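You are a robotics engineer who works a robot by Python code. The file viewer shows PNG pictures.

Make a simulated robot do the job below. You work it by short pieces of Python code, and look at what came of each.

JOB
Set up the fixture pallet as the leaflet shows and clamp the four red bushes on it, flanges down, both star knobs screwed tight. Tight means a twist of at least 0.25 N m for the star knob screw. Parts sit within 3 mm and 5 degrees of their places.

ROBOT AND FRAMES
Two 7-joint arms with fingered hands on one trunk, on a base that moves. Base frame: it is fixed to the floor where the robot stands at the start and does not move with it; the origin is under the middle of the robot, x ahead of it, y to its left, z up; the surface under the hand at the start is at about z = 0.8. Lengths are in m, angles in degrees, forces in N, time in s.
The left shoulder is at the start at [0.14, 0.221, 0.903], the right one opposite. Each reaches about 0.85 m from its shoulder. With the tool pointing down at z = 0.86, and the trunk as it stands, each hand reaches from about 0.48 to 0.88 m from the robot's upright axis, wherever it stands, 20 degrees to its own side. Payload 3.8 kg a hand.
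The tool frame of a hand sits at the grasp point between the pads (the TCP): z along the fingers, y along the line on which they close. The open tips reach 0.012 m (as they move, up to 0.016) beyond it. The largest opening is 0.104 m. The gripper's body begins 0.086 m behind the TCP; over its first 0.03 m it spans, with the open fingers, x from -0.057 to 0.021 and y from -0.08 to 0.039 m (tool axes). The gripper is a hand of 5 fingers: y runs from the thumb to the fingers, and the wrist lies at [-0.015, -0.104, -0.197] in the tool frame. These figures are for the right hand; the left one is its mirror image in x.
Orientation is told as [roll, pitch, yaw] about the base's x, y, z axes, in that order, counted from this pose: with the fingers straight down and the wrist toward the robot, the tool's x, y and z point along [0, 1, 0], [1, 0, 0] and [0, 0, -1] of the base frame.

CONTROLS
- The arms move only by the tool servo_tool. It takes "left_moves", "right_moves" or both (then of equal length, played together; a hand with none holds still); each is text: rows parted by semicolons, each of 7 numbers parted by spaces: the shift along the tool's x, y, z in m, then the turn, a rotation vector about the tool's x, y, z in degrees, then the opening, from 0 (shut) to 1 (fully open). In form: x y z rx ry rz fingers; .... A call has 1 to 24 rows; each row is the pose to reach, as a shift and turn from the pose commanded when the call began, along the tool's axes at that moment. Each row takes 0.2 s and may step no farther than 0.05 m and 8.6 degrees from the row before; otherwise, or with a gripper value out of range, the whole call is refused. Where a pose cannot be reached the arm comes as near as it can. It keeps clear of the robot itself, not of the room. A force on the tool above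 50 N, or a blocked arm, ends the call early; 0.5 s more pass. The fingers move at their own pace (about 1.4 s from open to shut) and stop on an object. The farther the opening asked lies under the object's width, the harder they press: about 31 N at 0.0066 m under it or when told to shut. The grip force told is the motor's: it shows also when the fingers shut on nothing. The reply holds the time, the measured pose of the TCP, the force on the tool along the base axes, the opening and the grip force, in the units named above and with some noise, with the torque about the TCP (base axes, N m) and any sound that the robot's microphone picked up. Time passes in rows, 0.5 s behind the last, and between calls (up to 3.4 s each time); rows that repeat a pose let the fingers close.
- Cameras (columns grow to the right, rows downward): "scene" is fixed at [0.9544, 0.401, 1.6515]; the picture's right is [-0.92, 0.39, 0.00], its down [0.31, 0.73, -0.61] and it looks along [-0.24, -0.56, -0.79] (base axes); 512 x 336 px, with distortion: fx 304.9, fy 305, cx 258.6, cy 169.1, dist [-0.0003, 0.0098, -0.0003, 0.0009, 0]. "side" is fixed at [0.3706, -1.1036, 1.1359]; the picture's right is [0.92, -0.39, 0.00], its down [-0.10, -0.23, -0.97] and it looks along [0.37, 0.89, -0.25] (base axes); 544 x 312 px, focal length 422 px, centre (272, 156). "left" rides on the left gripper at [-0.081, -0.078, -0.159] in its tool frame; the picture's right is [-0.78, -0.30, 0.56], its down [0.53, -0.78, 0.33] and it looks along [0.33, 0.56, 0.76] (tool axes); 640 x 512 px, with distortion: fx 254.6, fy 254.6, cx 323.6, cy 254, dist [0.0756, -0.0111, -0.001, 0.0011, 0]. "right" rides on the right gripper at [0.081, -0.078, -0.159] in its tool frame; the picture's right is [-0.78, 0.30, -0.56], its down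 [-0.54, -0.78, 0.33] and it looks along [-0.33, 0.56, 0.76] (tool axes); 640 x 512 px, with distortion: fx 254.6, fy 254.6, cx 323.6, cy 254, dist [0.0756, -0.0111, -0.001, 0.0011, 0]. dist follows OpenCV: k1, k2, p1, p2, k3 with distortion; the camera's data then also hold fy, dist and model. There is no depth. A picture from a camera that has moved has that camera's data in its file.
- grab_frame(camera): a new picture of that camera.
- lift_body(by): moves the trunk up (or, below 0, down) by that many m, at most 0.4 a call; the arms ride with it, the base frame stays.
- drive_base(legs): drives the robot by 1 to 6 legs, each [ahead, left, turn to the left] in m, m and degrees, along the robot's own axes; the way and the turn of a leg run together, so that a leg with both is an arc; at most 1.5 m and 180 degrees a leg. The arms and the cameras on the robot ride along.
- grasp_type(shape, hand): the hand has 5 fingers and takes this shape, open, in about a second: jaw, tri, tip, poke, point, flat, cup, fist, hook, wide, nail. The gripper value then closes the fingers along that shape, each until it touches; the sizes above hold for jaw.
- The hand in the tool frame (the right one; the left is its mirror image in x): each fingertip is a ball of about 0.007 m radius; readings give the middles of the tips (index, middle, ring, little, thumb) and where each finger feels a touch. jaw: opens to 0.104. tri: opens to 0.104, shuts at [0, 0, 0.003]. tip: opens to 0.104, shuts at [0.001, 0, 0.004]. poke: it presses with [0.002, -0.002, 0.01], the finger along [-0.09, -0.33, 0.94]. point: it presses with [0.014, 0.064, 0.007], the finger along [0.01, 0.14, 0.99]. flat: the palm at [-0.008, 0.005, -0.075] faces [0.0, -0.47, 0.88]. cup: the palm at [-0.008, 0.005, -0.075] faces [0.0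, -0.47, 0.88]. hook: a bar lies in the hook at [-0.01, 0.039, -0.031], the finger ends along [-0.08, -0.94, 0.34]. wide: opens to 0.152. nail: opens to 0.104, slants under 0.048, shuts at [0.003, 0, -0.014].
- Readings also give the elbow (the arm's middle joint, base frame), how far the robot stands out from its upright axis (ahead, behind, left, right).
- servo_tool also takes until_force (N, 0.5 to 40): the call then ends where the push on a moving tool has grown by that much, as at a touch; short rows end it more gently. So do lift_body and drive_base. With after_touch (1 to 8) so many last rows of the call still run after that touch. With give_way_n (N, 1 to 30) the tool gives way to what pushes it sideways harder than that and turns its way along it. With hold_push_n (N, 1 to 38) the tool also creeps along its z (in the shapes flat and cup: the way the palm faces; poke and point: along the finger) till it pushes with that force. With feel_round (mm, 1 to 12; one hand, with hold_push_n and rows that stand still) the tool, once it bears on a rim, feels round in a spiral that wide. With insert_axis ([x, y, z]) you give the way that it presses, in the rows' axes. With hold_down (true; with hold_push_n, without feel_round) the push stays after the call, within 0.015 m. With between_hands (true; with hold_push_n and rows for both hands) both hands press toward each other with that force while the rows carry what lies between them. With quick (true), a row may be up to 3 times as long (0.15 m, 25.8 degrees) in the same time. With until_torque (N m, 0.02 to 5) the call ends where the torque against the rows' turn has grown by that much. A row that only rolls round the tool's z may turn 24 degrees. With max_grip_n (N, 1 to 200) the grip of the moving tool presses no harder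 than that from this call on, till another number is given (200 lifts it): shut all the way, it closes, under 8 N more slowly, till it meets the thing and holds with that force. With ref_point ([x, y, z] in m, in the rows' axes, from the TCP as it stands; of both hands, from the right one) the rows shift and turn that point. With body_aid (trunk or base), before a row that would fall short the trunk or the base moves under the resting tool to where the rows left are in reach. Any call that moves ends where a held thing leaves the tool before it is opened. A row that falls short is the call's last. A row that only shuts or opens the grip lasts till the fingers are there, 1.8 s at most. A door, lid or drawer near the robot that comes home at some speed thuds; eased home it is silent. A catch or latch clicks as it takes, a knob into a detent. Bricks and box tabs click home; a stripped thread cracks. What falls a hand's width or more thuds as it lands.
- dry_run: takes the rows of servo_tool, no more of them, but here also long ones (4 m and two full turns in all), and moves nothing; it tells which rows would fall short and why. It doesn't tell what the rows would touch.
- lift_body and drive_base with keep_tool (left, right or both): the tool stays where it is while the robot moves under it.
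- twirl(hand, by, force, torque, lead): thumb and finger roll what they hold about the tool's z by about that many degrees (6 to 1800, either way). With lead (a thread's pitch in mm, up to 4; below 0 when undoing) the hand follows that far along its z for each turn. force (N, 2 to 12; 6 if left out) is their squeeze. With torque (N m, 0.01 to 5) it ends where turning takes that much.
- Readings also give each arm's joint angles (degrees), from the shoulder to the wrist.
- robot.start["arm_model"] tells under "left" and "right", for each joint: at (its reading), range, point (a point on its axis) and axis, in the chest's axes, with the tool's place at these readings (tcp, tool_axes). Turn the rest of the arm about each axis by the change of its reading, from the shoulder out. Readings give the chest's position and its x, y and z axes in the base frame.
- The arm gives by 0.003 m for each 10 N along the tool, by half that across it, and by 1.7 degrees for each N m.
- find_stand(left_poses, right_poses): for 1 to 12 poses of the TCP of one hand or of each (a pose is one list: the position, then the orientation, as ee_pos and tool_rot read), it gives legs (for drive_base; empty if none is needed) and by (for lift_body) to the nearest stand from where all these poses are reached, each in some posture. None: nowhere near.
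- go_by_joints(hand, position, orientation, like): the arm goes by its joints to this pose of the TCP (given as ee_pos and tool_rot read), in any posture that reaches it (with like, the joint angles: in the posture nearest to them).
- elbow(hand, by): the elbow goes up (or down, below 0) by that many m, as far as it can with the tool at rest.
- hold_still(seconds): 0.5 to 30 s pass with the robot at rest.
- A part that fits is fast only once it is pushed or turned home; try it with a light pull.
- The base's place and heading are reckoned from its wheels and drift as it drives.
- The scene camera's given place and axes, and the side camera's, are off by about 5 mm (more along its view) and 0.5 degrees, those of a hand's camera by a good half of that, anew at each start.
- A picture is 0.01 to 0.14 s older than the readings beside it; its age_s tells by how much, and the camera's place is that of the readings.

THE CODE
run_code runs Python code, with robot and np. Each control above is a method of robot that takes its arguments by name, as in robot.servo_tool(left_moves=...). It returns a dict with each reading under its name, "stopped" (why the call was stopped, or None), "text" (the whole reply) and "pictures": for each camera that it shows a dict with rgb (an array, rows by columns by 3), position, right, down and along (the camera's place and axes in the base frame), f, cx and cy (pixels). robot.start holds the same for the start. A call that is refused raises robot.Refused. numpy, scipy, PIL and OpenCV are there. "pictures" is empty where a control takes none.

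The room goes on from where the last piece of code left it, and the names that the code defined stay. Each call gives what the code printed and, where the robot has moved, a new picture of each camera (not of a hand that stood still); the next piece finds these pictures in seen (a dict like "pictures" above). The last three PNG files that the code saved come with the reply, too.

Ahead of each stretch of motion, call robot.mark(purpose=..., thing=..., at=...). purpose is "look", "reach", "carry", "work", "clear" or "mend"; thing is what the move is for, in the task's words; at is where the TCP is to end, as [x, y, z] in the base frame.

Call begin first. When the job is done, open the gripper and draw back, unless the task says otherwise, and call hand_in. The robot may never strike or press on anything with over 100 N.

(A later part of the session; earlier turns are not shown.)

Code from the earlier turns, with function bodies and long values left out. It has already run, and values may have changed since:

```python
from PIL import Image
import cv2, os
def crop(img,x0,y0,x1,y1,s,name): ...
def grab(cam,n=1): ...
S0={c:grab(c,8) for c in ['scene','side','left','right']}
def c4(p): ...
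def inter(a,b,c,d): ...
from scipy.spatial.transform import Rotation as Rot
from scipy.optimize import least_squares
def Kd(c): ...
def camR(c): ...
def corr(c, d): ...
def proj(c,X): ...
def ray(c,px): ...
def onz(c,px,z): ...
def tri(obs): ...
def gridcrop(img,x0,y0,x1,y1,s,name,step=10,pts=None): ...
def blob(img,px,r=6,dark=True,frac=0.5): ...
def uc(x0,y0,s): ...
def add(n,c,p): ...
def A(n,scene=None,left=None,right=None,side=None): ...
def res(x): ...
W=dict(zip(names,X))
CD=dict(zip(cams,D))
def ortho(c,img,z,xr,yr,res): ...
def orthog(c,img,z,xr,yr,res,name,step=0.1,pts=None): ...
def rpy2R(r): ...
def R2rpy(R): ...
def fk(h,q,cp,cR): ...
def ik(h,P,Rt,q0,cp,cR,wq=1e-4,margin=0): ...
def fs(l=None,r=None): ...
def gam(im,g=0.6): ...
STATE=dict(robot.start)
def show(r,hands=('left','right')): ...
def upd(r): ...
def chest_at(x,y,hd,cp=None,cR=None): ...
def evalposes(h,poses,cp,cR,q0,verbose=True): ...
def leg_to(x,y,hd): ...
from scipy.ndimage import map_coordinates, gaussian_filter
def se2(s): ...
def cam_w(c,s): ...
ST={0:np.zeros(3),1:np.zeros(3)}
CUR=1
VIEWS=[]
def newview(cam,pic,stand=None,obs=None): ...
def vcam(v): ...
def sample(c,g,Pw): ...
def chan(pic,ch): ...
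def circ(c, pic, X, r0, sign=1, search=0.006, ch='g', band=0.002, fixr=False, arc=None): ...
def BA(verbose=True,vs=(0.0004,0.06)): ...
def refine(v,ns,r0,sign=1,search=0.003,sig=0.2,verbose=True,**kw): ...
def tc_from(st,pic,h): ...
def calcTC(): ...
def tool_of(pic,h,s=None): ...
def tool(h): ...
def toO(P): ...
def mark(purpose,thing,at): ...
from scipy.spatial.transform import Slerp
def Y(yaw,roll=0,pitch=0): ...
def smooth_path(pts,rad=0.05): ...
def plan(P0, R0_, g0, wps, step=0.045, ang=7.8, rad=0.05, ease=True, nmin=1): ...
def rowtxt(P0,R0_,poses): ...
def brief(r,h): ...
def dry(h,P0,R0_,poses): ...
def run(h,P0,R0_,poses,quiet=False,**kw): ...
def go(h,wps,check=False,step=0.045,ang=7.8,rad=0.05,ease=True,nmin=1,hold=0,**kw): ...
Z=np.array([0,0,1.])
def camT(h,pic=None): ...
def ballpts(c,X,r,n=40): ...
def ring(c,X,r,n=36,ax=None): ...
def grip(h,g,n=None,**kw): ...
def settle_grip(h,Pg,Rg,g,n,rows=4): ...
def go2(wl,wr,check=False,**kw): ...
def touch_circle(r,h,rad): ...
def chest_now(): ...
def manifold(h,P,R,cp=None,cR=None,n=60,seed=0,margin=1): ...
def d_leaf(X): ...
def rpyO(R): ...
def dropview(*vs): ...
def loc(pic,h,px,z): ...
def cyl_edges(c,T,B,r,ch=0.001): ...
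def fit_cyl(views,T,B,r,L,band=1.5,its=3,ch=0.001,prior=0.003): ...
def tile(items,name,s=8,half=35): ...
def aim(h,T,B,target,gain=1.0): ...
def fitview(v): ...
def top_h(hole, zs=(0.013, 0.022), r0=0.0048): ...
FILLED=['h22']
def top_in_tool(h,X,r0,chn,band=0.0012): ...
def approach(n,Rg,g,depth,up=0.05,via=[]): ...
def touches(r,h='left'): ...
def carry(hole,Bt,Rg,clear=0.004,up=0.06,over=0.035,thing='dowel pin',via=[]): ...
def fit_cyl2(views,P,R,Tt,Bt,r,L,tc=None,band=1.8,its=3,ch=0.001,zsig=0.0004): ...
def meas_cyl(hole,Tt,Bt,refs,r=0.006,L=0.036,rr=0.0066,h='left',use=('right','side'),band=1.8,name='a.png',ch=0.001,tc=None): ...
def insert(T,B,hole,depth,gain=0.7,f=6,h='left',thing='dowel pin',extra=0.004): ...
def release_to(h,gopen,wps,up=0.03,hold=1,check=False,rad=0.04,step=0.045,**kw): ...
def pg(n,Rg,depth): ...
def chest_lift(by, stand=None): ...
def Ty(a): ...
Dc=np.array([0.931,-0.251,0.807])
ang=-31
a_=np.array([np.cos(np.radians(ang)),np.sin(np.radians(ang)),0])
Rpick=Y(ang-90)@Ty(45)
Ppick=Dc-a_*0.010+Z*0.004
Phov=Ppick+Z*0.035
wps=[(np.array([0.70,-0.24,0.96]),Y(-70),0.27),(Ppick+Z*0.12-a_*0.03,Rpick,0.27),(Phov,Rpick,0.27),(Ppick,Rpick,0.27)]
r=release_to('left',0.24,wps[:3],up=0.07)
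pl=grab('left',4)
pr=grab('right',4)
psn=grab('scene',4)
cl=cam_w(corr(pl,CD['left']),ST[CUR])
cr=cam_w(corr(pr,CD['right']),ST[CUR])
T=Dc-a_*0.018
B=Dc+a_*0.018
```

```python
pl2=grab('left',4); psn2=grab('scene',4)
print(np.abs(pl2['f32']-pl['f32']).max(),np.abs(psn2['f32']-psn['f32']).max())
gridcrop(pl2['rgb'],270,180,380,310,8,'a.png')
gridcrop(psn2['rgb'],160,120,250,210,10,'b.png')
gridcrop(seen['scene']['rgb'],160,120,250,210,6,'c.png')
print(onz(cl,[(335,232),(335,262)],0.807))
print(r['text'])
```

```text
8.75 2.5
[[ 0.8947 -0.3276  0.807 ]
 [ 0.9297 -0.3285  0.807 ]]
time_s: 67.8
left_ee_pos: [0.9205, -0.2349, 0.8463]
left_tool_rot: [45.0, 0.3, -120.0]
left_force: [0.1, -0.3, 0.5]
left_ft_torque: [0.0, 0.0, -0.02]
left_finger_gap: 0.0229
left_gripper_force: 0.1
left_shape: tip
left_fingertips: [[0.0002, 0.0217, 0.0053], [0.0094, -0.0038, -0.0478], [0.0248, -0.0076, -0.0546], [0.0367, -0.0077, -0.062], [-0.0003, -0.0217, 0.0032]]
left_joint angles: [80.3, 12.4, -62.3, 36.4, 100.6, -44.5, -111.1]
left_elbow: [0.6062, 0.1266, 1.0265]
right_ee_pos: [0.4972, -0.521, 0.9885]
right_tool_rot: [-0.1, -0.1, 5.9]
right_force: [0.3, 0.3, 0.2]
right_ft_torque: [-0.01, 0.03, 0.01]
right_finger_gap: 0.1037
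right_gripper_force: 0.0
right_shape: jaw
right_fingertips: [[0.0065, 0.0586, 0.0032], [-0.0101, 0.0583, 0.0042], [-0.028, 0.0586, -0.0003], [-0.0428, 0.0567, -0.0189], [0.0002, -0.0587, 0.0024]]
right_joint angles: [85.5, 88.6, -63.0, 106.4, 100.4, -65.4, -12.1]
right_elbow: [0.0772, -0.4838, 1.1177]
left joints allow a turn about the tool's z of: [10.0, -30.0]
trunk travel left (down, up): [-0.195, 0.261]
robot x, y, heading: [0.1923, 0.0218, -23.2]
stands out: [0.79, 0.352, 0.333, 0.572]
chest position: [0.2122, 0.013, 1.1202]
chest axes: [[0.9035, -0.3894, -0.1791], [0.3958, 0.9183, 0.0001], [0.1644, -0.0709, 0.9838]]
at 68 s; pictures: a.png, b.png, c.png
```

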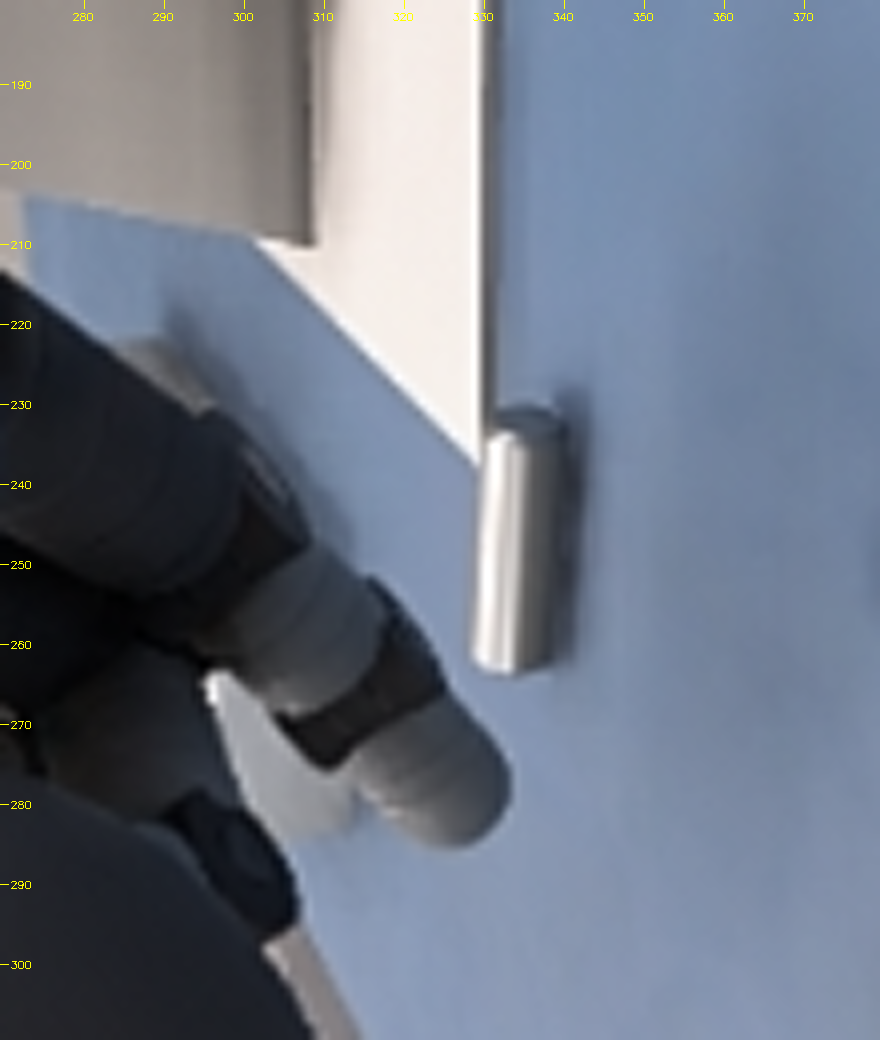

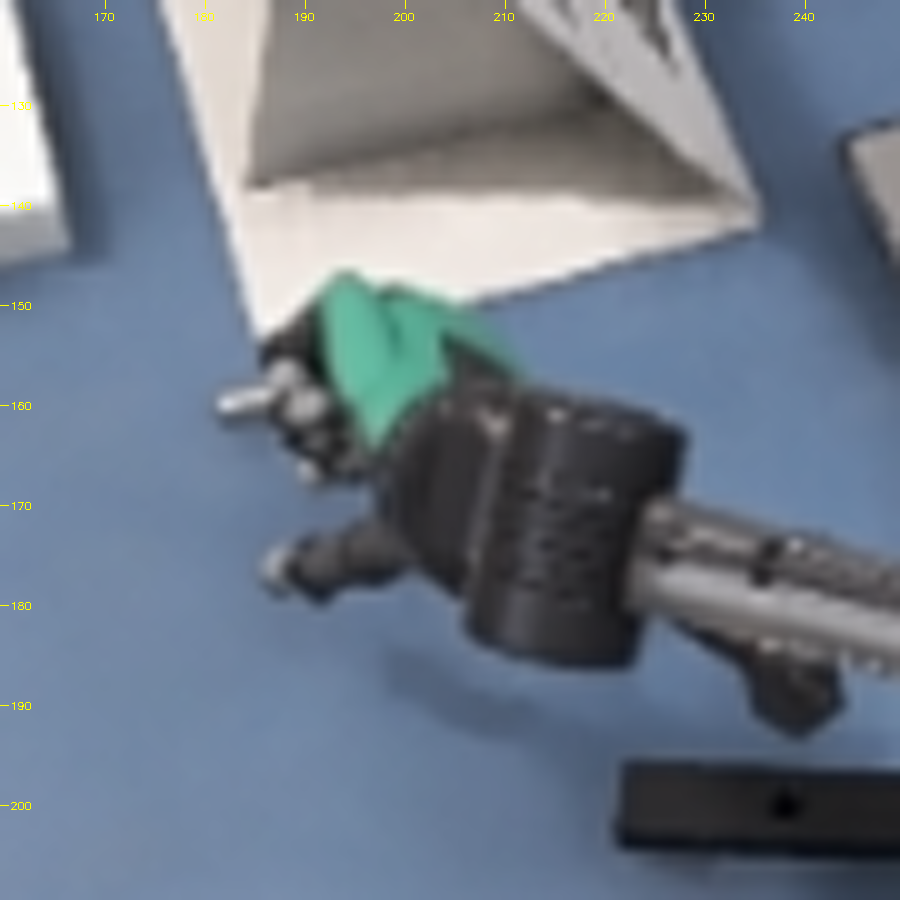

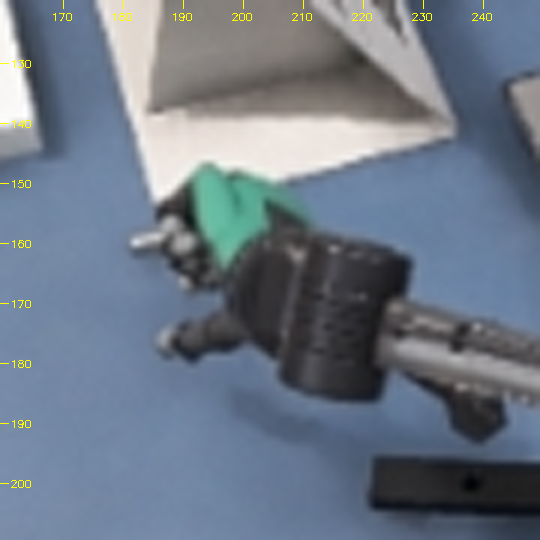

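```python
P0_=np.array([0.5393,-0.2925,0.8408]); R0s=Y(-35.2,1.2,-2.8)
ps=plan(P0_+Z*0.003,R0s,0.24,[(P0_+Z*0.07,R0s,0.24)]+wps[:3],step=0.045,rad=0.04)
cp,cR=chest_now(); q=np.array([88.3,4.8,-93.4,101.7,37.6,-87.1,87.7])
for P_,R_,g in ps:
    q,e=ik('left',P_,R_,q,cp,cR); pts=fk('left',q,cp,cR)[2]
    print(np.round(P_,3),np.round(R2rpy(R_)),'e %.1f'%(e*1000),np.round(q),'d %.3f'%np.linalg.norm(pts[5]-pts[1]))
```

```text
[ 0.539 -0.292  0.868] [  1.  -3. -35.] e 0.0 [ 90.   5. -91. 103.  40. -89.  86.] d 0.434
[ 0.551 -0.289  0.907] [  1.  -3. -36.] e 0.0 [ 92.   7. -85. 104.  43. -91.  81.] d 0.430
[ 0.582 -0.279  0.924] [  1.  -2. -44.] e 0.0 [ 93.  13. -83. 105.  47. -85.  70.] d 0.426
[ 0.615 -0.268  0.934] [  1.  -1. -51.] e 0.0 [ 93.  19. -80. 103.  53. -78.  57.] d 0.431
[ 0.649 -0.257  0.944] [  1.  -1. -59.] e 0.0 [ 93.  23. -78. 100.  59. -72.  42.] d 0.445
[ 0.683 -0.246  0.953] [  0.  -0. -66.] e 0.0 [ 92.  26. -75.  94.  68. -69.  26.] d 0.466
[ 0.712 -0.241  0.956] [  2.  -1. -73.] e 0.0 [ 92.  26. -73.  90.  72. -66.  13.] d 0.483
[ 0.733 -0.238  0.955] [  7.  -3. -78.] e 0.0 [ 92.  27. -73.  88.  72. -63.   3.] d 0.488
[ 0.755 -0.237  0.952] [ 12.  -4. -84.] e 0.0 [ 91.  28. -73.  86.  73. -60.  -6.] d 0.495
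[ 0.776 -0.236  0.949] [ 18.  -5. -90.] e 0.0 [ 90.  28. -73.  84.  74. -56. -17.] d 0.502
[ 0.798 -0.235  0.946] [ 23.  -5. -96.] e 0.0 [ 89.  29. -73.  81.  76. -53. -28.] d 0.511
[ 0.82  -0.234  0.942] [  28.   -5. -102.] e 0.0 [ 88.  29. -72.  77.  79. -50. -41.] d 0.521
[ 0.841 -0.233  0.939] [  33.   -4. -108.] e 0.0 [ 87.  28. -70.  73.  83. -48. -54.] d 0.533
[ 0.863 -0.232  0.936] [  38.   -3. -113.] e 0.0 [ 86.  27. -68.  68.  87. -47. -69.] d 0.546
[ 0.883 -0.232  0.928] [  43.   -1. -119.] e 0.0 [ 84.  25. -66.  63.  92. -47. -85.] d 0.561
[ 0.905 -0.236  0.901] [  45.    0. -121.] e 0.0 [ 82.  20. -63.  52.  95. -47. -98.] d 0.584
[ 0.918 -0.243  0.86 ] [  45.    0. -121.] e 0.0 [  80.   14.  -61.   39.   98.  -46. -109.] d 0.604
[ 0.922 -0.246  0.846] [  45.    0. -121.] e 0.0 [  80.   11.  -59.   33.  100.  -46. -114.] d 0.612
at 68 s; pictures: none, as the robot has not moved
```

```python
d=np.abs(psn2['f32']-S0['scene']['f32']).mean(2); Image.fromarray(cv2.resize(np.clip(d*4,0,255).astype(np.uint8)[20:336,120:380],None,fx=3,fy=3)).save('a.png')
Dc=np.array([0.912,-0.328,0.807]); ang=-1.5; a_=np.array([np.cos(np.radians(ang)),np.sin(np.radians(ang)),0])
Rpick=Y(ang-90)@Ty(45); Ppick=Dc-a_*0.010+Z*0.004
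def Tx(a): return Rot.from_euler('x',a,degrees=True).as_matrix()
Rdrag=Y(-80)@Tx(-25); print(Rdrag@np.array([0.015,-0.104,-0.197]))
for stand in [(0.24,-0.14,-55),(0.24,-0.10,-50),(0.235,-0.10,-60)]:
    cp,cR=chest_lift(0,stand); print(stand)
    for nm,P_,R_ in [('pick',Ppick,Rpick)]+[(f'place{y}',W['h00']+Z*0.03,Y(y)@Ty(-45)) for y in(-100,-120,-140)]+[('drag',W['rB4']+Z*0.008,Rdrag),('grasp',np.array([0.98,-0.25,0.82]),Y(-3.6))]:
        q,e=ik('left',P_,R_,np.array([88,60,-85,100,70,-50,0.]),cp,cR,margin=2); pts=fk('left',q,cp,cR)[2]
        print('  ',nm,'e %.1f'%(e*1000),np.round(q),'elbow',np.round(pts[3],2),'wrist',np.round(pts[5],2),'d %.3f'%np.linalg.norm(pts[5]-pts[1]))
    for nm,P_ in [('rA',W['rA2']-Z*0.012),('rN',W['h01']+Z*0.013),('rF',W['h21']+Z*0.013)]:
        q,e=ik('right',P_,Y(-3.6),np.array([85,60,-80,110,70,-60,10.]),cp,cR,margin=2); pts=fk('right',q,cp,cR)[2]
        print('  ',nm,'e %.1f'%(e*1000),np.round(q),'elbow',np.round(pts[3],2),'wrist',np.round(pts[5],2),'d %.3f'%np.linalg.norm(pts[5]-pts[1]))
```

```text
[-0.0161  0.1774  0.1346]
(0.24, -0.14, -55)
   pick e 0.0 [ 76.  88. -92. 115.  16. -33.  20.] elbow [0.71 0.07 1.1 ] wrist [ 0.78 -0.22  0.96] d 0.386
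   place-100 e 0.0 [  87.  120. -108.  137.  136.  -59.  -41.] elbow [0.61 0.19 1.13] wrist [ 0.71 -0.09  0.99] d 0.286
   place-120 e 0.0 [  87.  106. -103.  131.  135.  -70.  -45.] elbow [0.66 0.14 1.12] wrist [ 0.73 -0.15  0.99] d 0.312
   place-140 e 0.0 [ 81.  92. -95. 127. 132. -80. -48.] elbow [0.71 0.09 1.1 ] wrist [ 0.72 -0.21  0.99] d 0.331
   drag e 0.0 [ 70.  58. -66.  54. 134. -34. -66.] elbow [ 0.74 -0.06  1.03] wrist [ 0.97 -0.28  0.97] d 0.580
   grasp e 0.0 [ 82.  84. -85.  96.  50. -63.  77.] elbow [0.73 0.05 1.1 ] wrist [ 0.88 -0.23  1.02] d 0.461
   rA e 0.0 [ 77.  44. -83. 118.  55. -55.  26.] elbow [ 0.07 -0.6   1.02] wrist [ 0.39 -0.52  1.01] d 0.372
   rN e 0.0 [ 90.  -1. -99. 121.  41. -77.  76.] elbow [ 0.29 -0.53  1.05] wrist [ 0.44 -0.24  1.04] d 0.359
   rF e 0.0 [  99.  -13. -101.   96.   52.  -63.   70.] elbow [ 0.33 -0.49  1.1 ] wrist [ 0.54 -0.25  1.04] d 0.458
(0.24, -0.1, -50)
   pick e 0.0 [ 75.  73. -86. 107.  21. -37.  13.] elbow [0.72 0.09 1.06] wrist [ 0.78 -0.22  0.96] d 0.419
   place-100 e 0.0 [  88.  102. -104.  133.  135.  -54.  -33.] elbow [0.65 0.21 1.11] wrist [ 0.71 -0.09  0.99] d 0.304
   place-120 e 0.0 [ 69.  89. -82. 125. 135. -67. -38.] elbow [0.69 0.16 1.1 ] wrist [ 0.73 -0.15  0.99] d 0.340
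   place-140 e 0.0 [ 75.  76. -85. 119. 132. -81. -42.] elbow [0.72 0.1  1.07] wrist [ 0.72 -0.21  0.99] d 0.367
   drag e 0.0 [ 78.  38. -68.  34. 131. -39. -69.] elbow [ 0.72 -0.08  1.03] wrist [ 0.97 -0.28  0.97] d 0.610
   grasp e 0.0 [ 83.  68. -83.  87.  48. -68.  76.] elbow [0.73 0.06 1.07] wrist [ 0.88 -0.23  1.02] d 0.492
   rA e 0.0 [ 77.  53. -82. 117.  60. -52.  22.] elbow [ 0.06 -0.57  1.04] wrist [ 0.39 -0.52  1.01] d 0.376
   rN e 0.0 [ 91.  11. -98. 125.  41. -76.  75.] elbow [ 0.28 -0.53  1.06] wrist [ 0.44 -0.24  1.04] d 0.339
   rF e 0.0 [ 100.   -2. -102.  101.   52.  -61.   70.] elbow [ 0.33 -0.49  1.11] wrist [ 0.54 -0.25  1.04] d 0.439
(0.235, -0.1, -60)
   pick e 0.0 [ 76.  89. -91. 113.  16. -34.  23.] elbow [0.73 0.08 1.1 ] wrist [ 0.78 -0.22  0.96] d 0.395
   place-100 e 0.0 [  86.  119. -106.  136.  137.  -55.  -40.] elbow [0.63 0.19 1.13] wrist [ 0.71 -0.09  0.99] d 0.288
   place-120 e 0.0 [  88.  106. -105.  130.  136.  -67.  -43.] elbow [0.68 0.15 1.12] wrist [ 0.73 -0.15  0.99] d 0.318
   place-140 e 0.0 [ 81.  93. -95. 125. 134. -78. -47.] elbow [0.72 0.09 1.1 ] wrist [ 0.72 -0.21  0.99] d 0.340
   drag e 0.0 [ 67.  58. -59.  50. 130. -35. -64.] elbow [ 0.74 -0.06  1.03] wrist [ 0.97 -0.28  0.97] d 0.587
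   grasp e 0.0 [ 83.  85. -87.  94.  50. -64.  78.] elbow [0.73 0.06 1.1 ] wrist [ 0.88 -0.23  1.02] d 0.468
   rA e 0.0 [ 84.  38. -88. 107.  65. -50.  17.] elbow [ 0.06 -0.55  1.04] wrist [ 0.39 -0.52  1.01] d 0.418
   rN e 0.0 [ 91.   1. -98. 118.  44. -71.  68.] elbow [ 0.24 -0.5   1.06] wrist [ 0.44 -0.24  1.04] d 0.371
   rF e 0.0 [  98.  -13. -101.   92.   55.  -58.   62.] elbow [ 0.29 -0.46  1.1 ] wrist [ 0.54 -0.25  1.04] d 0.473
at 68 s; pictures: a.png
```

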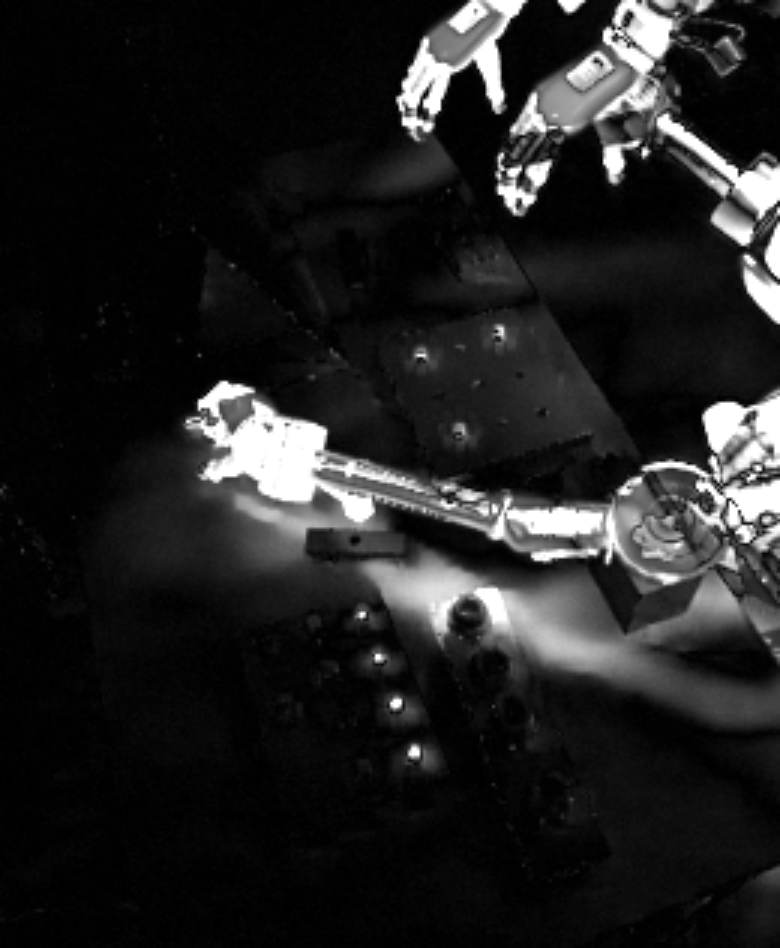

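```python
def drive_to(x,y,hd,keep=None):
    global CUR
    p=toO([x,y,0]); lg=leg_to(p[0],p[1],hd-np.degrees(ST[CUR][2])); print('leg',lg)
    kw={'keep_tool':keep} if keep else {}
    r=upd(robot.drive_base(legs=[lg],**kw)); ST[CUR+1]=ST[CUR].copy(); CUR+=1
    brief(r,'left'); brief(r,'right'); print(r['robot x, y, heading']); return r
mark('mend','fallen dowel pin',tool('left')[0])
r=drive_to(0.238,-0.14,-55,'both')
pl=grab('left',4); pr=grab('right',4)
vl=newview('left',pl); vr=newview('right',pr)
gridcrop(pr['rgb'],0,0,400,400,3,'b.png',pts=proj(vcam(vr),np.array(list(W.values()))))
```

```text
leg [0.138379188456717, -0.09650242808972764, -31.021054467128973]
t=73.0 stop=None P=[ 0.9132 -0.2465  0.8476] rpy=[  45.3   -0.1 -121. ] F=[0.1, 0.0, -0.8] T=[0.0, 0.02, 0.0] gap=0.0229 gf=0.1 q=[58.4, 105.6, -76.7, 105.2, 162.4, -19.7, -139.9] elb=[0.6644, 0.1356, 1.1533]
t=73.0 stop=None P=[ 0.4841 -0.5254  0.9892] rpy=[ 0.1 -0.   4.7] F=[0.3, 0.1, 0.4] T=[-0.02, -0.01, 0.0] gap=0.1037 gf=0.0 q=[91.6, 42.5, -68.3, 114.7, 83.8, -70.6, 11.2] elb=[0.0777, -0.6056, 1.0889]
[0.2308, -0.1369, -54.5]
at 73 s; pictures: scene, right, left, side, b.png
```

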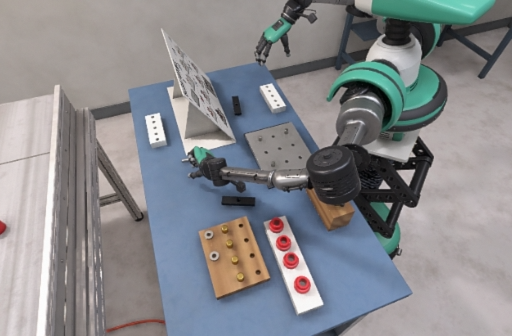

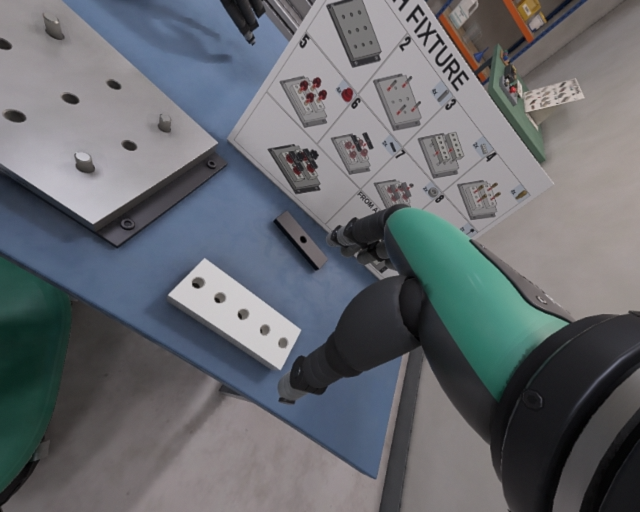

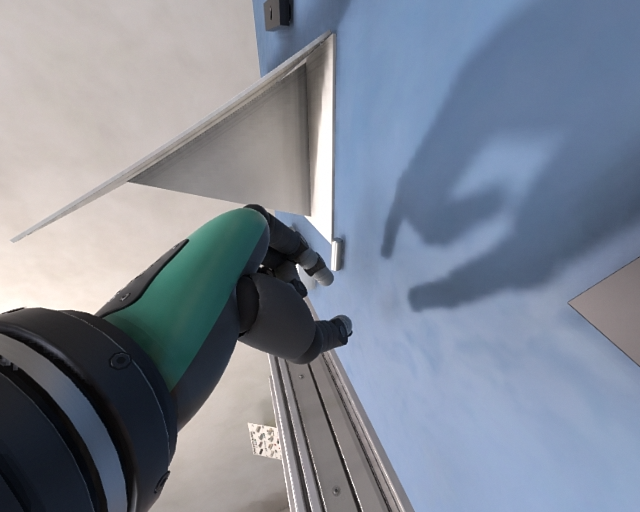

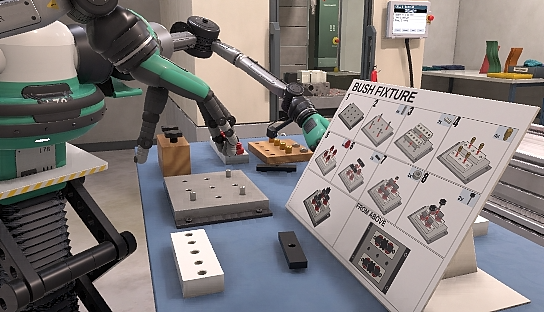

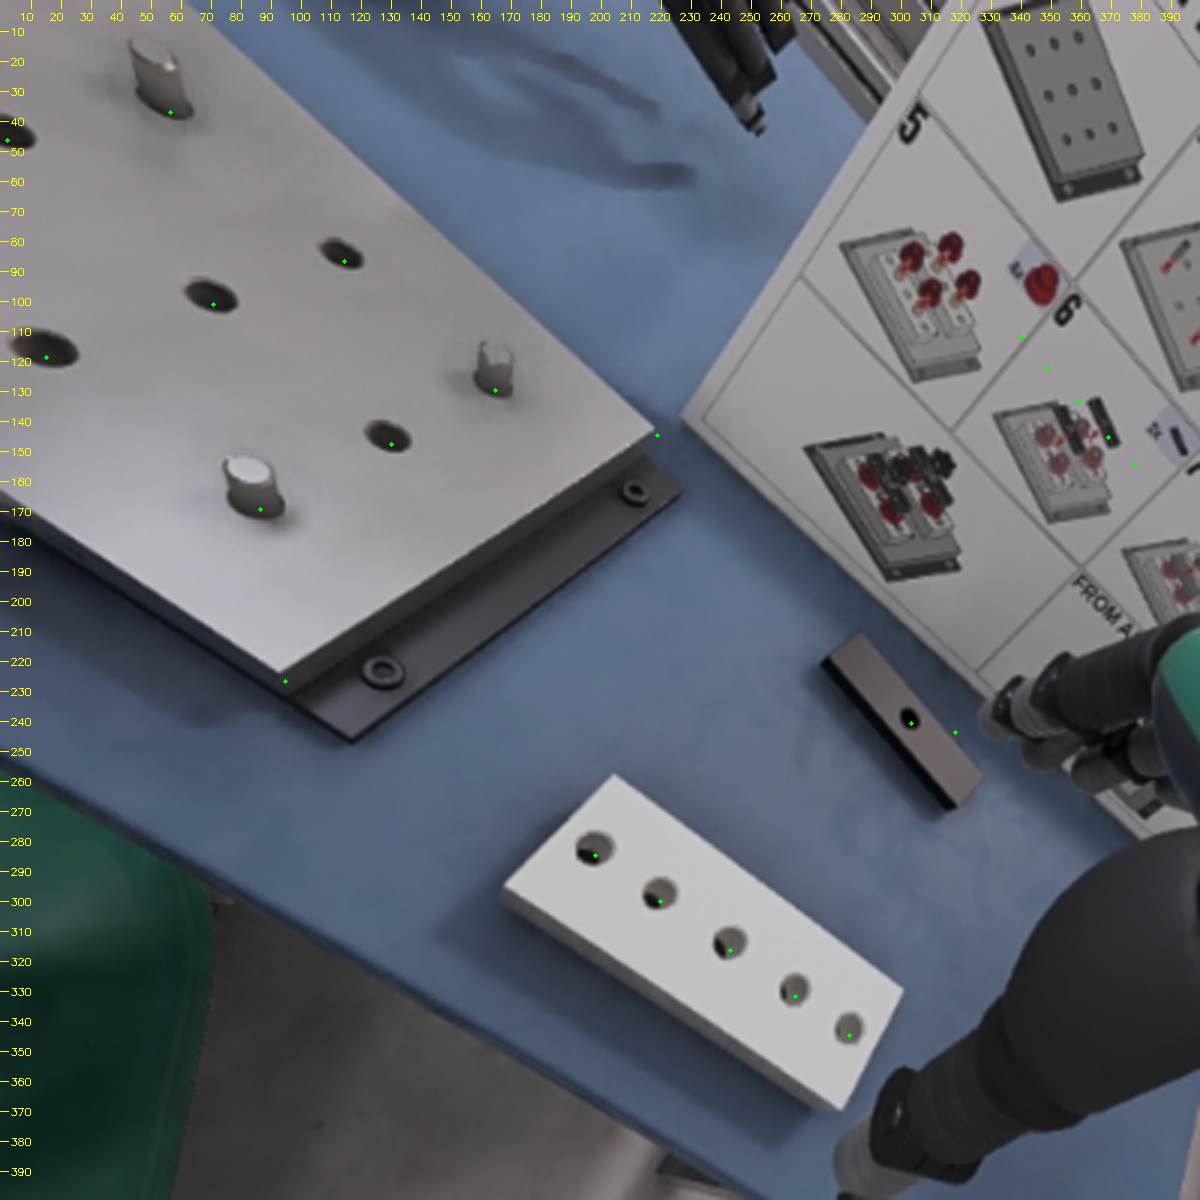

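```python
refine(vr,['h01','h11','h12','h21']+[f'rA{i}' for i in range(5)]+['barB'],0.0065,search=0.006)
gridcrop(pl['rgb'],240,0,400,290,4,'a.png',pts=proj(vcam(vl),np.array(list(W.values()))))
gridcrop(pl['rgb'],540,240,640,380,6,'b.png',pts=proj(vcam(vl),np.array(list(W.values()))))
BA()
cl=vcam(vl); print(proj(cl,W['barA_c1']),proj(cl,W['barB']))
```

```text
right h01 [2.14 2.34] r 6.67 med 0.10 ok 1.00 True
right h11 [1.92 2.15] r 6.23 med 0.13 ok 1.00 True
right h12 [2.01 2.66] r 6.75 med 0.15 ok 1.00 False
right h21 [1.87 2.26] r 6.17 med 0.10 ok 1.00 True
right rA0 [2.25 1.84] r 6.48 med 0.10 ok 1.00 True
right rA1 [2.33 1.92] r 6.30 med 0.10 ok 1.00 True
right rA2 [2.26 1.65] r 6.56 med 0.10 ok 1.00 True
right rA3 [2.2  1.67] r 6.39 med 0.10 ok 1.00 True
right rA4 [2.29 1.46] r 6.45 med 0.15 ok 1.00 True
right barB [2.19 2.  ] r 6.10 med 0.09 ok 1.00 True
Traceback (most recent call last):
  File "code54", line 3, in <module>
    gridcrop(pl['rgb'],240,0,400,290,4,'a.png',pts=proj(vcam(vl),np.array(list(W.values()))))
    ~~~~~~~~^^^^^^^^^^^^^^^^^^^^^^^^^^^^^^^^^^^^^^^^^^^^^^^^^^^^^^^^^^^^^^^^^^^^^^^^^^^^^^^^^
  File "code4", line 42, in gridcrop
    cv2.circle(c,(int(round((p[0]-x0+.5)*s-.5)),int(round((p[1]-y0+.5)*s-.5))),2,(0,255,0),-1)
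    ~~~~~~~~~~^^^^^^^^^^^^^^^^^^^^^^^^^^^^^^^^^^^^^^^^^^^^^^^^^^^^^^^^^^^^^^^^^^^^^^^^^^^^^^^^
cv2.error: OpenCV(4.12.0) :-1: error: (-5:Bad argument) in function 'circle'
> Overload resolution failed:
>  - Can't parse 'center'. Sequence item with index 0 has a wrong type
>  - Can't parse 'center'. Sequence item with index 0 has a wrong type
at 73 s; pictures: none, as the robot has not moved
```

```python
_gridcrop=gridcrop
def gridcrop(img,x0,y0,x1,y1,s,name,step=10,pts=None):
    if pts is not None:
        pts=np.atleast_2d(pts); pts=pts[(np.abs(pts)<3000).all(1)]
        if len(pts)==0: pts=None
    _gridcrop(img,x0,y0,x1,y1,s,name,step,pts)
BA()
cl=vcam(vl); print(proj(cl,W['barA_c1']),proj(cl,W['barB']))
gridcrop(pl['rgb'],240,0,400,290,4,'a.png',pts=proj(cl,np.array([W['barB'],W['rB4']])))
gridcrop(pl['rgb'],540,240,640,380,6,'b.png',pts=proj(cl,W['barA_c1']))
```

```text
scene [ 0.1  1.  -5.7] [0.02 0.49 0.58] sd [2.1 2.  1.8] [0.1  0.11 0.1 ]
side [2.9 1.7 1.7] [-0.16 -0.01 -0.06] sd [1.8 1.7 1.9] [0.06 0.09 0.11]
left [-0.4  0.7 -1.7] [-0.37 -0.22  0.23] sd [1.1 1.  1.2] [0.07 0.07 0.06]
right [0.6 0.7 1.8] [-0.13  0.07  0.24] sd [1.2 1.  1.2] [0.07 0.09 0.06]
stand 1 [0.5501 1.2803] -0.7792146809492664
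stand 2 [-0.9457  0.1479] -0.8558873455120829
right 12 rms 0.18 worst h11 0.38 d [ 0.41 -0.17 -0.41] [0.014 0.028 0.041]
left 6 rms 0.28 worst p0 0.43 d [ 0.43 -0.19  0.14] [ 0.017  0.047 -0.042]
left 6 rms 0.16 worst h11 0.25 d [-0.45  0.03  0.47] [ 0.041 -0.023  0.043]
left 5 rms 0.27 worst h20 0.38 d [ 0.43  0.13 -0.33] [0.031 0.057 0.078]
left 4 rms 0.22 worst h20 0.34 d [ 0.03  0.19 -0.46] [-0.042 -0.015  0.032]
left 5 rms 0.24 worst h10 0.46 d [-0.38  0.48 -0.1 ] [-0.042 -0.031 -0.015]
left 6 rms 0.12 worst barB 0.18 d [ 0.2  -0.56  0.33] [ 0.018  0.032 -0.048]
right 9 rms 0.09 worst h01 0.15 d [-0.12  0.07  0.16] [ 0.001  0.009 -0.003]
[[564.3719 302.4088]] [[271.2796  12.3117]]
at 73 s; pictures: a.png, b.png
```

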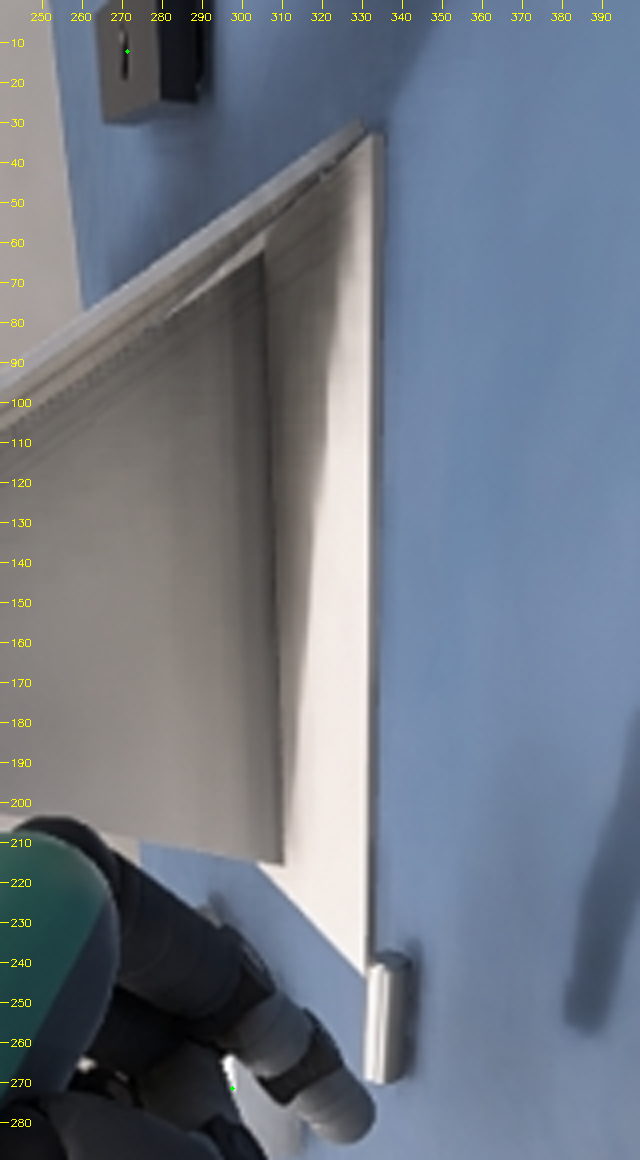

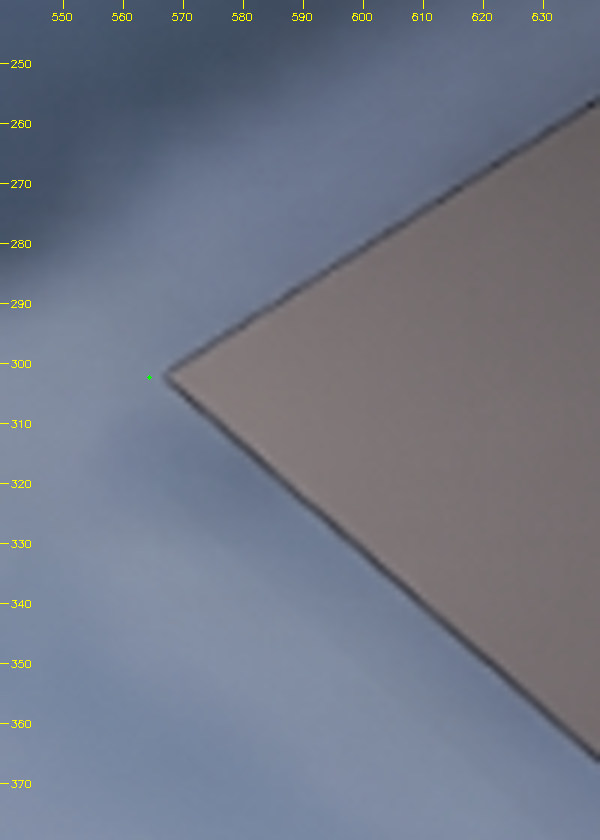

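```python
vl['obs']['barA_c1']=np.array([567.0,302.0]); vl['obs']['barB']=np.array([270.8,13.0]); vl['sig']['barB']=0.7; BA(False); cl=vcam(vl)
def plan(P0,R0_,g0,wps,step=0.045,ang=7.8,rad=0.05,ease=True,nmin=1):
    pts,s,ks=smooth_path([P0]+[w[0] for w in wps],rad)
    kr=[(0,R0_)]+[(k,w[1]) for k,w in zip(ks[1:],wps) if w[1] is not None]
    if kr[-1][0]<ks[-1]: kr.append((ks[-1],kr[-1][1]))
    kg=[(0,g0)]+[(k,w[2]) for k,w in zip(ks[1:],wps) if w[2] is not None]
    sl=Slerp([k for k,_ in kr],Rot.from_matrix(np.array([R for _,R in kr])))
    ss=np.linspace(0,s[-1],600); ss[-1]=kr[-1][0]; Pp=np.stack([np.interp(ss,s,pts[:,i]) for i in range(3)],1); Rr=sl(ss)
    dl=np.linalg.norm(np.diff(Pp,axis=0),axis=1); da=np.degrees((Rr[1:]*Rr[:-1].inv()).magnitude())
    c=np.r_[0,np.cumsum(np.maximum(dl/step,da/ang)+1e-9)]; T=c[-1]
    if ease and T>2.2:
        n=max(int(np.ceil(T+2.75)),nmin); w=np.ones(n); w[0]=0.5; w[-4:]=[0.8,0.55,0.3,0.1]
    elif ease and T>0.8:
        n=max(int(np.ceil(T+1.45)),nmin); w=np.ones(n); w[0]=0.7; w[-2:]=[0.6,0.25]
    else: n=max(int(np.ceil(T)),nmin); w=np.ones(n)
    u=np.cumsum(w)/w.sum()*T; si=np.clip(np.interp(u,c,ss),0,ss[-1])
    return [(np.array([np.interp(x,s,pts[:,i]) for i in range(3)]),sl(x).as_matrix(),float(np.interp(x,[k for k,_ in kg],[g for _,g in kg]))) for x in si]
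def fit_lying(views,Dc,ang,r=0.006,L=0.036,band=2.0,zsig=0.0007):
    def mk(x): a=np.array([np.cos(x[3]),np.sin(x[3]),0]); return x[:3]-a*L/2,x[:3]+a*L/2
    x=np.r_[Dc,np.radians(ang)]; x00=x.copy()
    for it in range(4):
        tg=[]
        for c,pic in views:
            uv,n=cyl_edges(c,*mk(x),r); o=np.arange(-band,band+.01,0.1); Q=uv[:,None]+n[:,None]*o[None,:,None]
            I=np.stack([map_coordinates(pic['f32'][...,k],[Q[...,1],Q[...,0]],order=3,prefilter=False,mode='nearest') for k in range(3)],-1)
            I=(I[...,2]-I[...,0])/(I.sum(-1)+30)*600
            g=np.gradient(I,axis=1)*10; k=g.argmax(1); w=g.max(1); ok=(k>0)&(k<len(o)-1)&(w>4)
            tg.append((uv+n*o[k][:,None],n,np.clip(w/12,0,1)*ok))
        def f(x):
            e=np.concatenate([w*((cyl_edges(c,*mk(x),r)[0]-q)*n).sum(1) for (c,_),(q,n,w) in zip(views,tg)]); e=np.sign(e)*0.3*np.sqrt(np.log1p((e/0.3)**2))
            return np.r_[e,(x-x00)/np.r_[0.005,0.005,zsig,0.2]*0.6]
        x=least_squares(f,x,x_scale=[1e-3]*3+[0.05]).x
    print('dowel',x[:3],np.degrees(x[3])); tile([(p,cyl_edges(c,*mk(x),r)[0]) for c,p in views],'a.png',s=8,half=32); return x[:3],np.degrees(x[3])
e=onz(cl,[(337,239.5),(336,269)],0.807); print(e)
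psn=grab('scene',4)
Dc,ang=fit_lying([(cl,pl),(vcam(VIEWS[0]),psn)],e.mean(0),np.degrees(np.arctan2(*(e[1]-e[0])[[1,0]])))
a_=np.array([np.cos(np.radians(ang)),np.sin(np.radians(ang)),0]); Rpick=Y(ang-90)@Ty(45)
PT=np.array([-0.0005,-0.0008,0.0036])
Ppick=Dc-a_*0.0105+Z*0.0022-Rpick@PT
P,R=tool('left'); wps=[((P+Ppick)/2*[1,1,0]+Z*0.86,None,0.3),(Ppick+Z*0.028,Rpick,0.3)]
ps=go('left',wps,check=True,step=0.02,ang=4)
cp,cR=chest_now(); q=np.array(STATE['left_joint angles'])
for P_,R_,g in ps:
    q,e=ik('left',P_,R_,q,cp,cR); pts=fk('left',q,cp,cR)[2]; print(np.round(P_,3),'e %.1f'%(e*1000),np.round(q),np.round(pts[3],2))
```

```text
[[ 0.8962 -0.3318  0.807 ]
 [ 0.933  -0.3357  0.807 ]]
dowel [ 0.9166 -0.3365  0.8071] -14.904203307277996
8 rows; every row is in reach
left fingertips at the last pose, as now bent (base frame): [[0.908, -0.34, 0.835], [0.883, -0.31, 0.879], [0.89, -0.308, 0.895], [0.894, -0.308, 0.909], [0.916, -0.3, 0.837]]
[ 0.911 -0.257  0.85 ] e 0.0 [  56.  105.  -73.  106.  160.  -17. -136.] [0.67 0.12 1.15]
[ 0.909 -0.274  0.854] e 0.0 [  45.  105.  -63.  108.  156.  -11. -127.] [0.68 0.11 1.16]
[ 0.908 -0.29   0.854] e 0.0 [  29.  105.  -48.  109.  153.   -5. -119.] [0.68 0.1  1.17]
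[ 0.906 -0.307  0.852] e 0.0 [  10.  107.  -32.  110.  156.    1. -117.] [0.69 0.08 1.19]
[ 0.905 -0.319  0.847] e 0.0 [  -2.  109.  -22.  110.  159.    6. -116.] [0.7  0.06 1.19]
[ 0.905 -0.328  0.843] e 0.0 [  -9.  111.  -16.  110.  161.    9. -115.] [0.71 0.05 1.2 ]
[ 0.904 -0.332  0.841] e 0.0 [ -12.  112.  -13.  110.  162.   11. -114.] [0.71 0.04 1.2 ]
[ 0.904 -0.334  0.84 ] e 0.0 [ -13.  112.  -12.  110.  162.   12. -113.] [0.71 0.04 1.2 ]
at 73 s; pictures: scene, side, a.png
```

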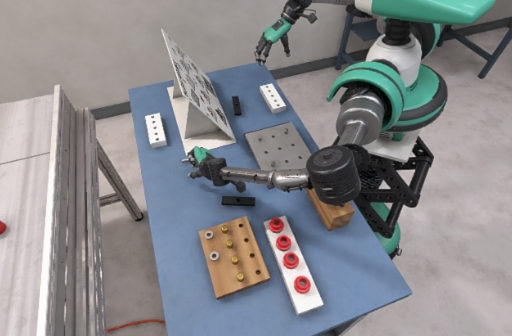

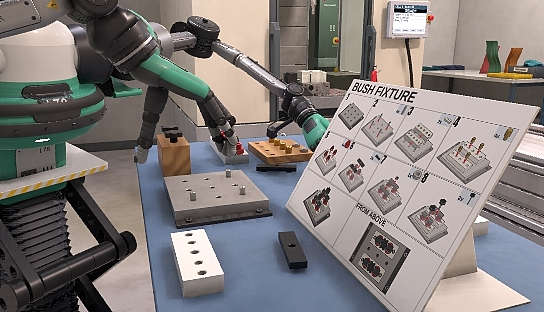

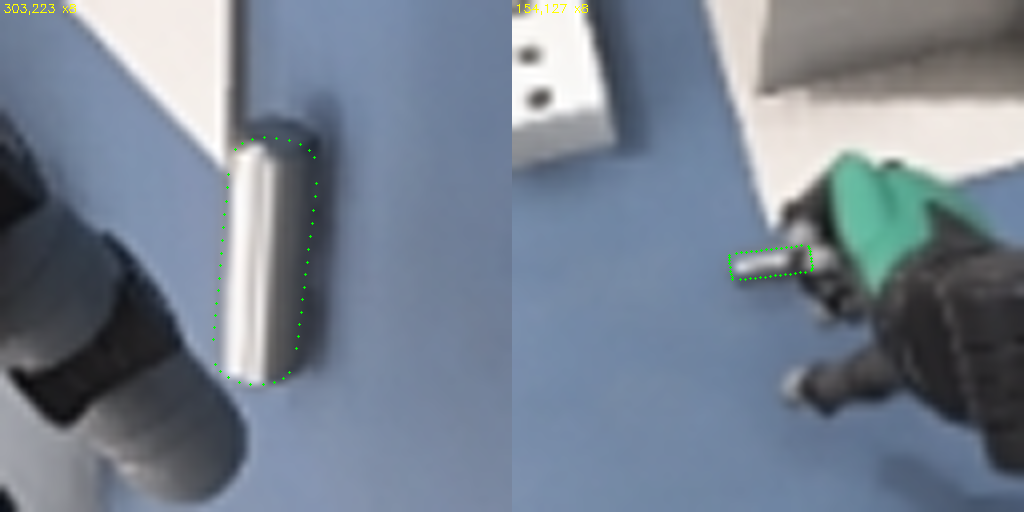

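```python
print('foot corner',onz(cl,(331.3,243.5),0.804),'foot edge',onz(cl,(332.5,150),0.804),'gusset',onz(cl,(310.5,215.5),0.804))
gb=onz(cl,(310.5,215.5),0.804)[0]
v_=ray(cl,(128,181))[0]; t=(gb[1]+0.004-cl['position'][1])/v_[1]; print('gusset apex',cl['position']+t*v_)
Dc=np.array([0.9146,-0.3335,0.807]); ang=-5; a_=np.array([np.cos(np.radians(ang)),np.sin(np.radians(ang)),0]); Rpick=Y(ang-90)@Ty(45)
Ppick=Dc-a_*0.0105+Z*0.0022-Rpick@PT
tile([(p,cyl_edges(c,Dc-a_*0.018,Dc+a_*0.018,0.006)[0]) for c,p in [(cl,pl),(vcam(VIEWS[0]),psn)]],'a.png',s=8,half=32)
P,R=tool('left')
for nm,P_,R_ in (('now',P,R),('pick',Ppick,Rpick)):
    print(nm)
    for q,e in manifold('left',P_,R_,n=30): 
        if e[2]>0.98: print('  ',np.round(q),np.round(e,2))
```

```text
foot corner [[ 0.9099 -0.3575  0.804 ]] foot edge [[ 0.8089 -0.3495  0.804 ]] gusset [[ 0.8951 -0.4414  0.804 ]]
gusset apex [ 0.8364 -0.4374  1.0054]
now
   [ -62.   71.   58.  105.  123.  -29. -111.] [0.65 0.15 1.08]
   [  27.  110.  -53.  105. -163.  -20. -168.] [0.68 0.1  1.19]
   [  24.  111.  -52.  105. -159.  -20. -171.] [0.68 0.1  1.2 ]
   [  24.  111.  -52.  105. -159.  -20. -171.] [0.68 0.1  1.2 ]
   [   8.  117.  -43.  105. -135.  -25.  171.] [0.68 0.07 1.23]
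   [129.  13. 130. 105. -68. -81. 157.] [ 0.66 -0.22  1.23]
   [130.  14. 131. 105. -69. -80. 157.] [ 0.67 -0.22  1.24]
   [   2.  120.  -40.  105. -127.  -27.  166.] [0.69 0.05 1.24]
   [-36.  63.  42. 105. -75.  40.  78.] [0.63 0.15 1.02]
   [  90.  105. -102.  105.  -41.   24.   58.] [0.66 0.14 1.12]
   [108.  -0. 115. 105. 132. 100. -11.] [ 0.63 -0.29  1.14]
   [ 54. 106. -74. 105. -14.  20.  37.] [0.67 0.13 1.16]
   [ 22. 111. -51. 105.  23.  20.   7.] [0.68 0.1  1.2 ]
   [ 18. 113. -48. 105.  29.  21.   3.] [0.68 0.09 1.21]
   [124.  10. 127. 105. 116.  86. -21.] [ 0.66 -0.24  1.22]
   [127.  12. 128. 105. 114.  84. -22.] [ 0.66 -0.23  1.22]
   [  3. 119. -41. 105.  51.  27. -13.] [0.69 0.06 1.24]
   [134.  18. 133. 105. 107.  75. -25.] [ 0.67 -0.2   1.25]
   [168.  50. 143. 105.  72.  38. -24.] [ 0.69 -0.    1.27]
pick
   [ -4.  71.  -0. 111.  31. -35. -15.] [0.68 0.09 1.01]
   [ -4.  73.  -2. 111.  31. -34. -12.] [0.68 0.09 1.02]
   [ -4.  74.  -3. 111.  30. -33. -10.] [0.68 0.09 1.03]
   [ -3.  77.  -5. 111.  29. -32.  -6.] [0.69 0.09 1.04]
   [ 37.  87. -52. 111.  21. -28.  13.] [0.7  0.07 1.09]
   [ 42.  88. -57. 111.  20. -28.  13.] [0.7  0.07 1.09]
   [-34.  97.  15. 111.  13. -26.  28.] [0.71 0.06 1.13]
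   [122. -10. 139. 111. -30. -61. 170.] [ 0.58 -0.31  1.2 ]
   [  -4.   75.   -3.  111. -150.   33.  171.] [0.68 0.09 1.03]
   [  36.   87.  -51.  111. -159.   28. -167.] [0.7  0.07 1.09]
   [  65.   88.  -80.  111. -160.   28. -165.] [0.71 0.07 1.1 ]
   [ -56.   93.   40.  111. -163.   27. -160.] [0.71 0.07 1.11]
   [ -56.   93.   40.  111. -163.   27. -160.] [0.71 0.07 1.11]
   [111. -20. 127. 111. 155.  68.   4.] [ 0.54 -0.34  1.15]
   [121. -11. 138. 111. 151.  62.  -9.] [ 0.58 -0.31  1.2 ]
   [122. -11. 138. 111. 150.  62.  -9.] [ 0.58 -0.31  1.2 ]
   [-28. 122.  -6. 111. 163.  27. -99.] [ 0.72 -0.02  1.22]
   [-28. 123.  -6. 111. 162.  27. -97.] [ 0.72 -0.02  1.22]
   [129.  -1. 146. 111. 147.  56. -20.] [ 0.61 -0.28  1.23]
   [129.  -1. 146. 111. 147.  56. -20.] [ 0.61 -0.28  1.23]
at 73 s; pictures: a.png
```

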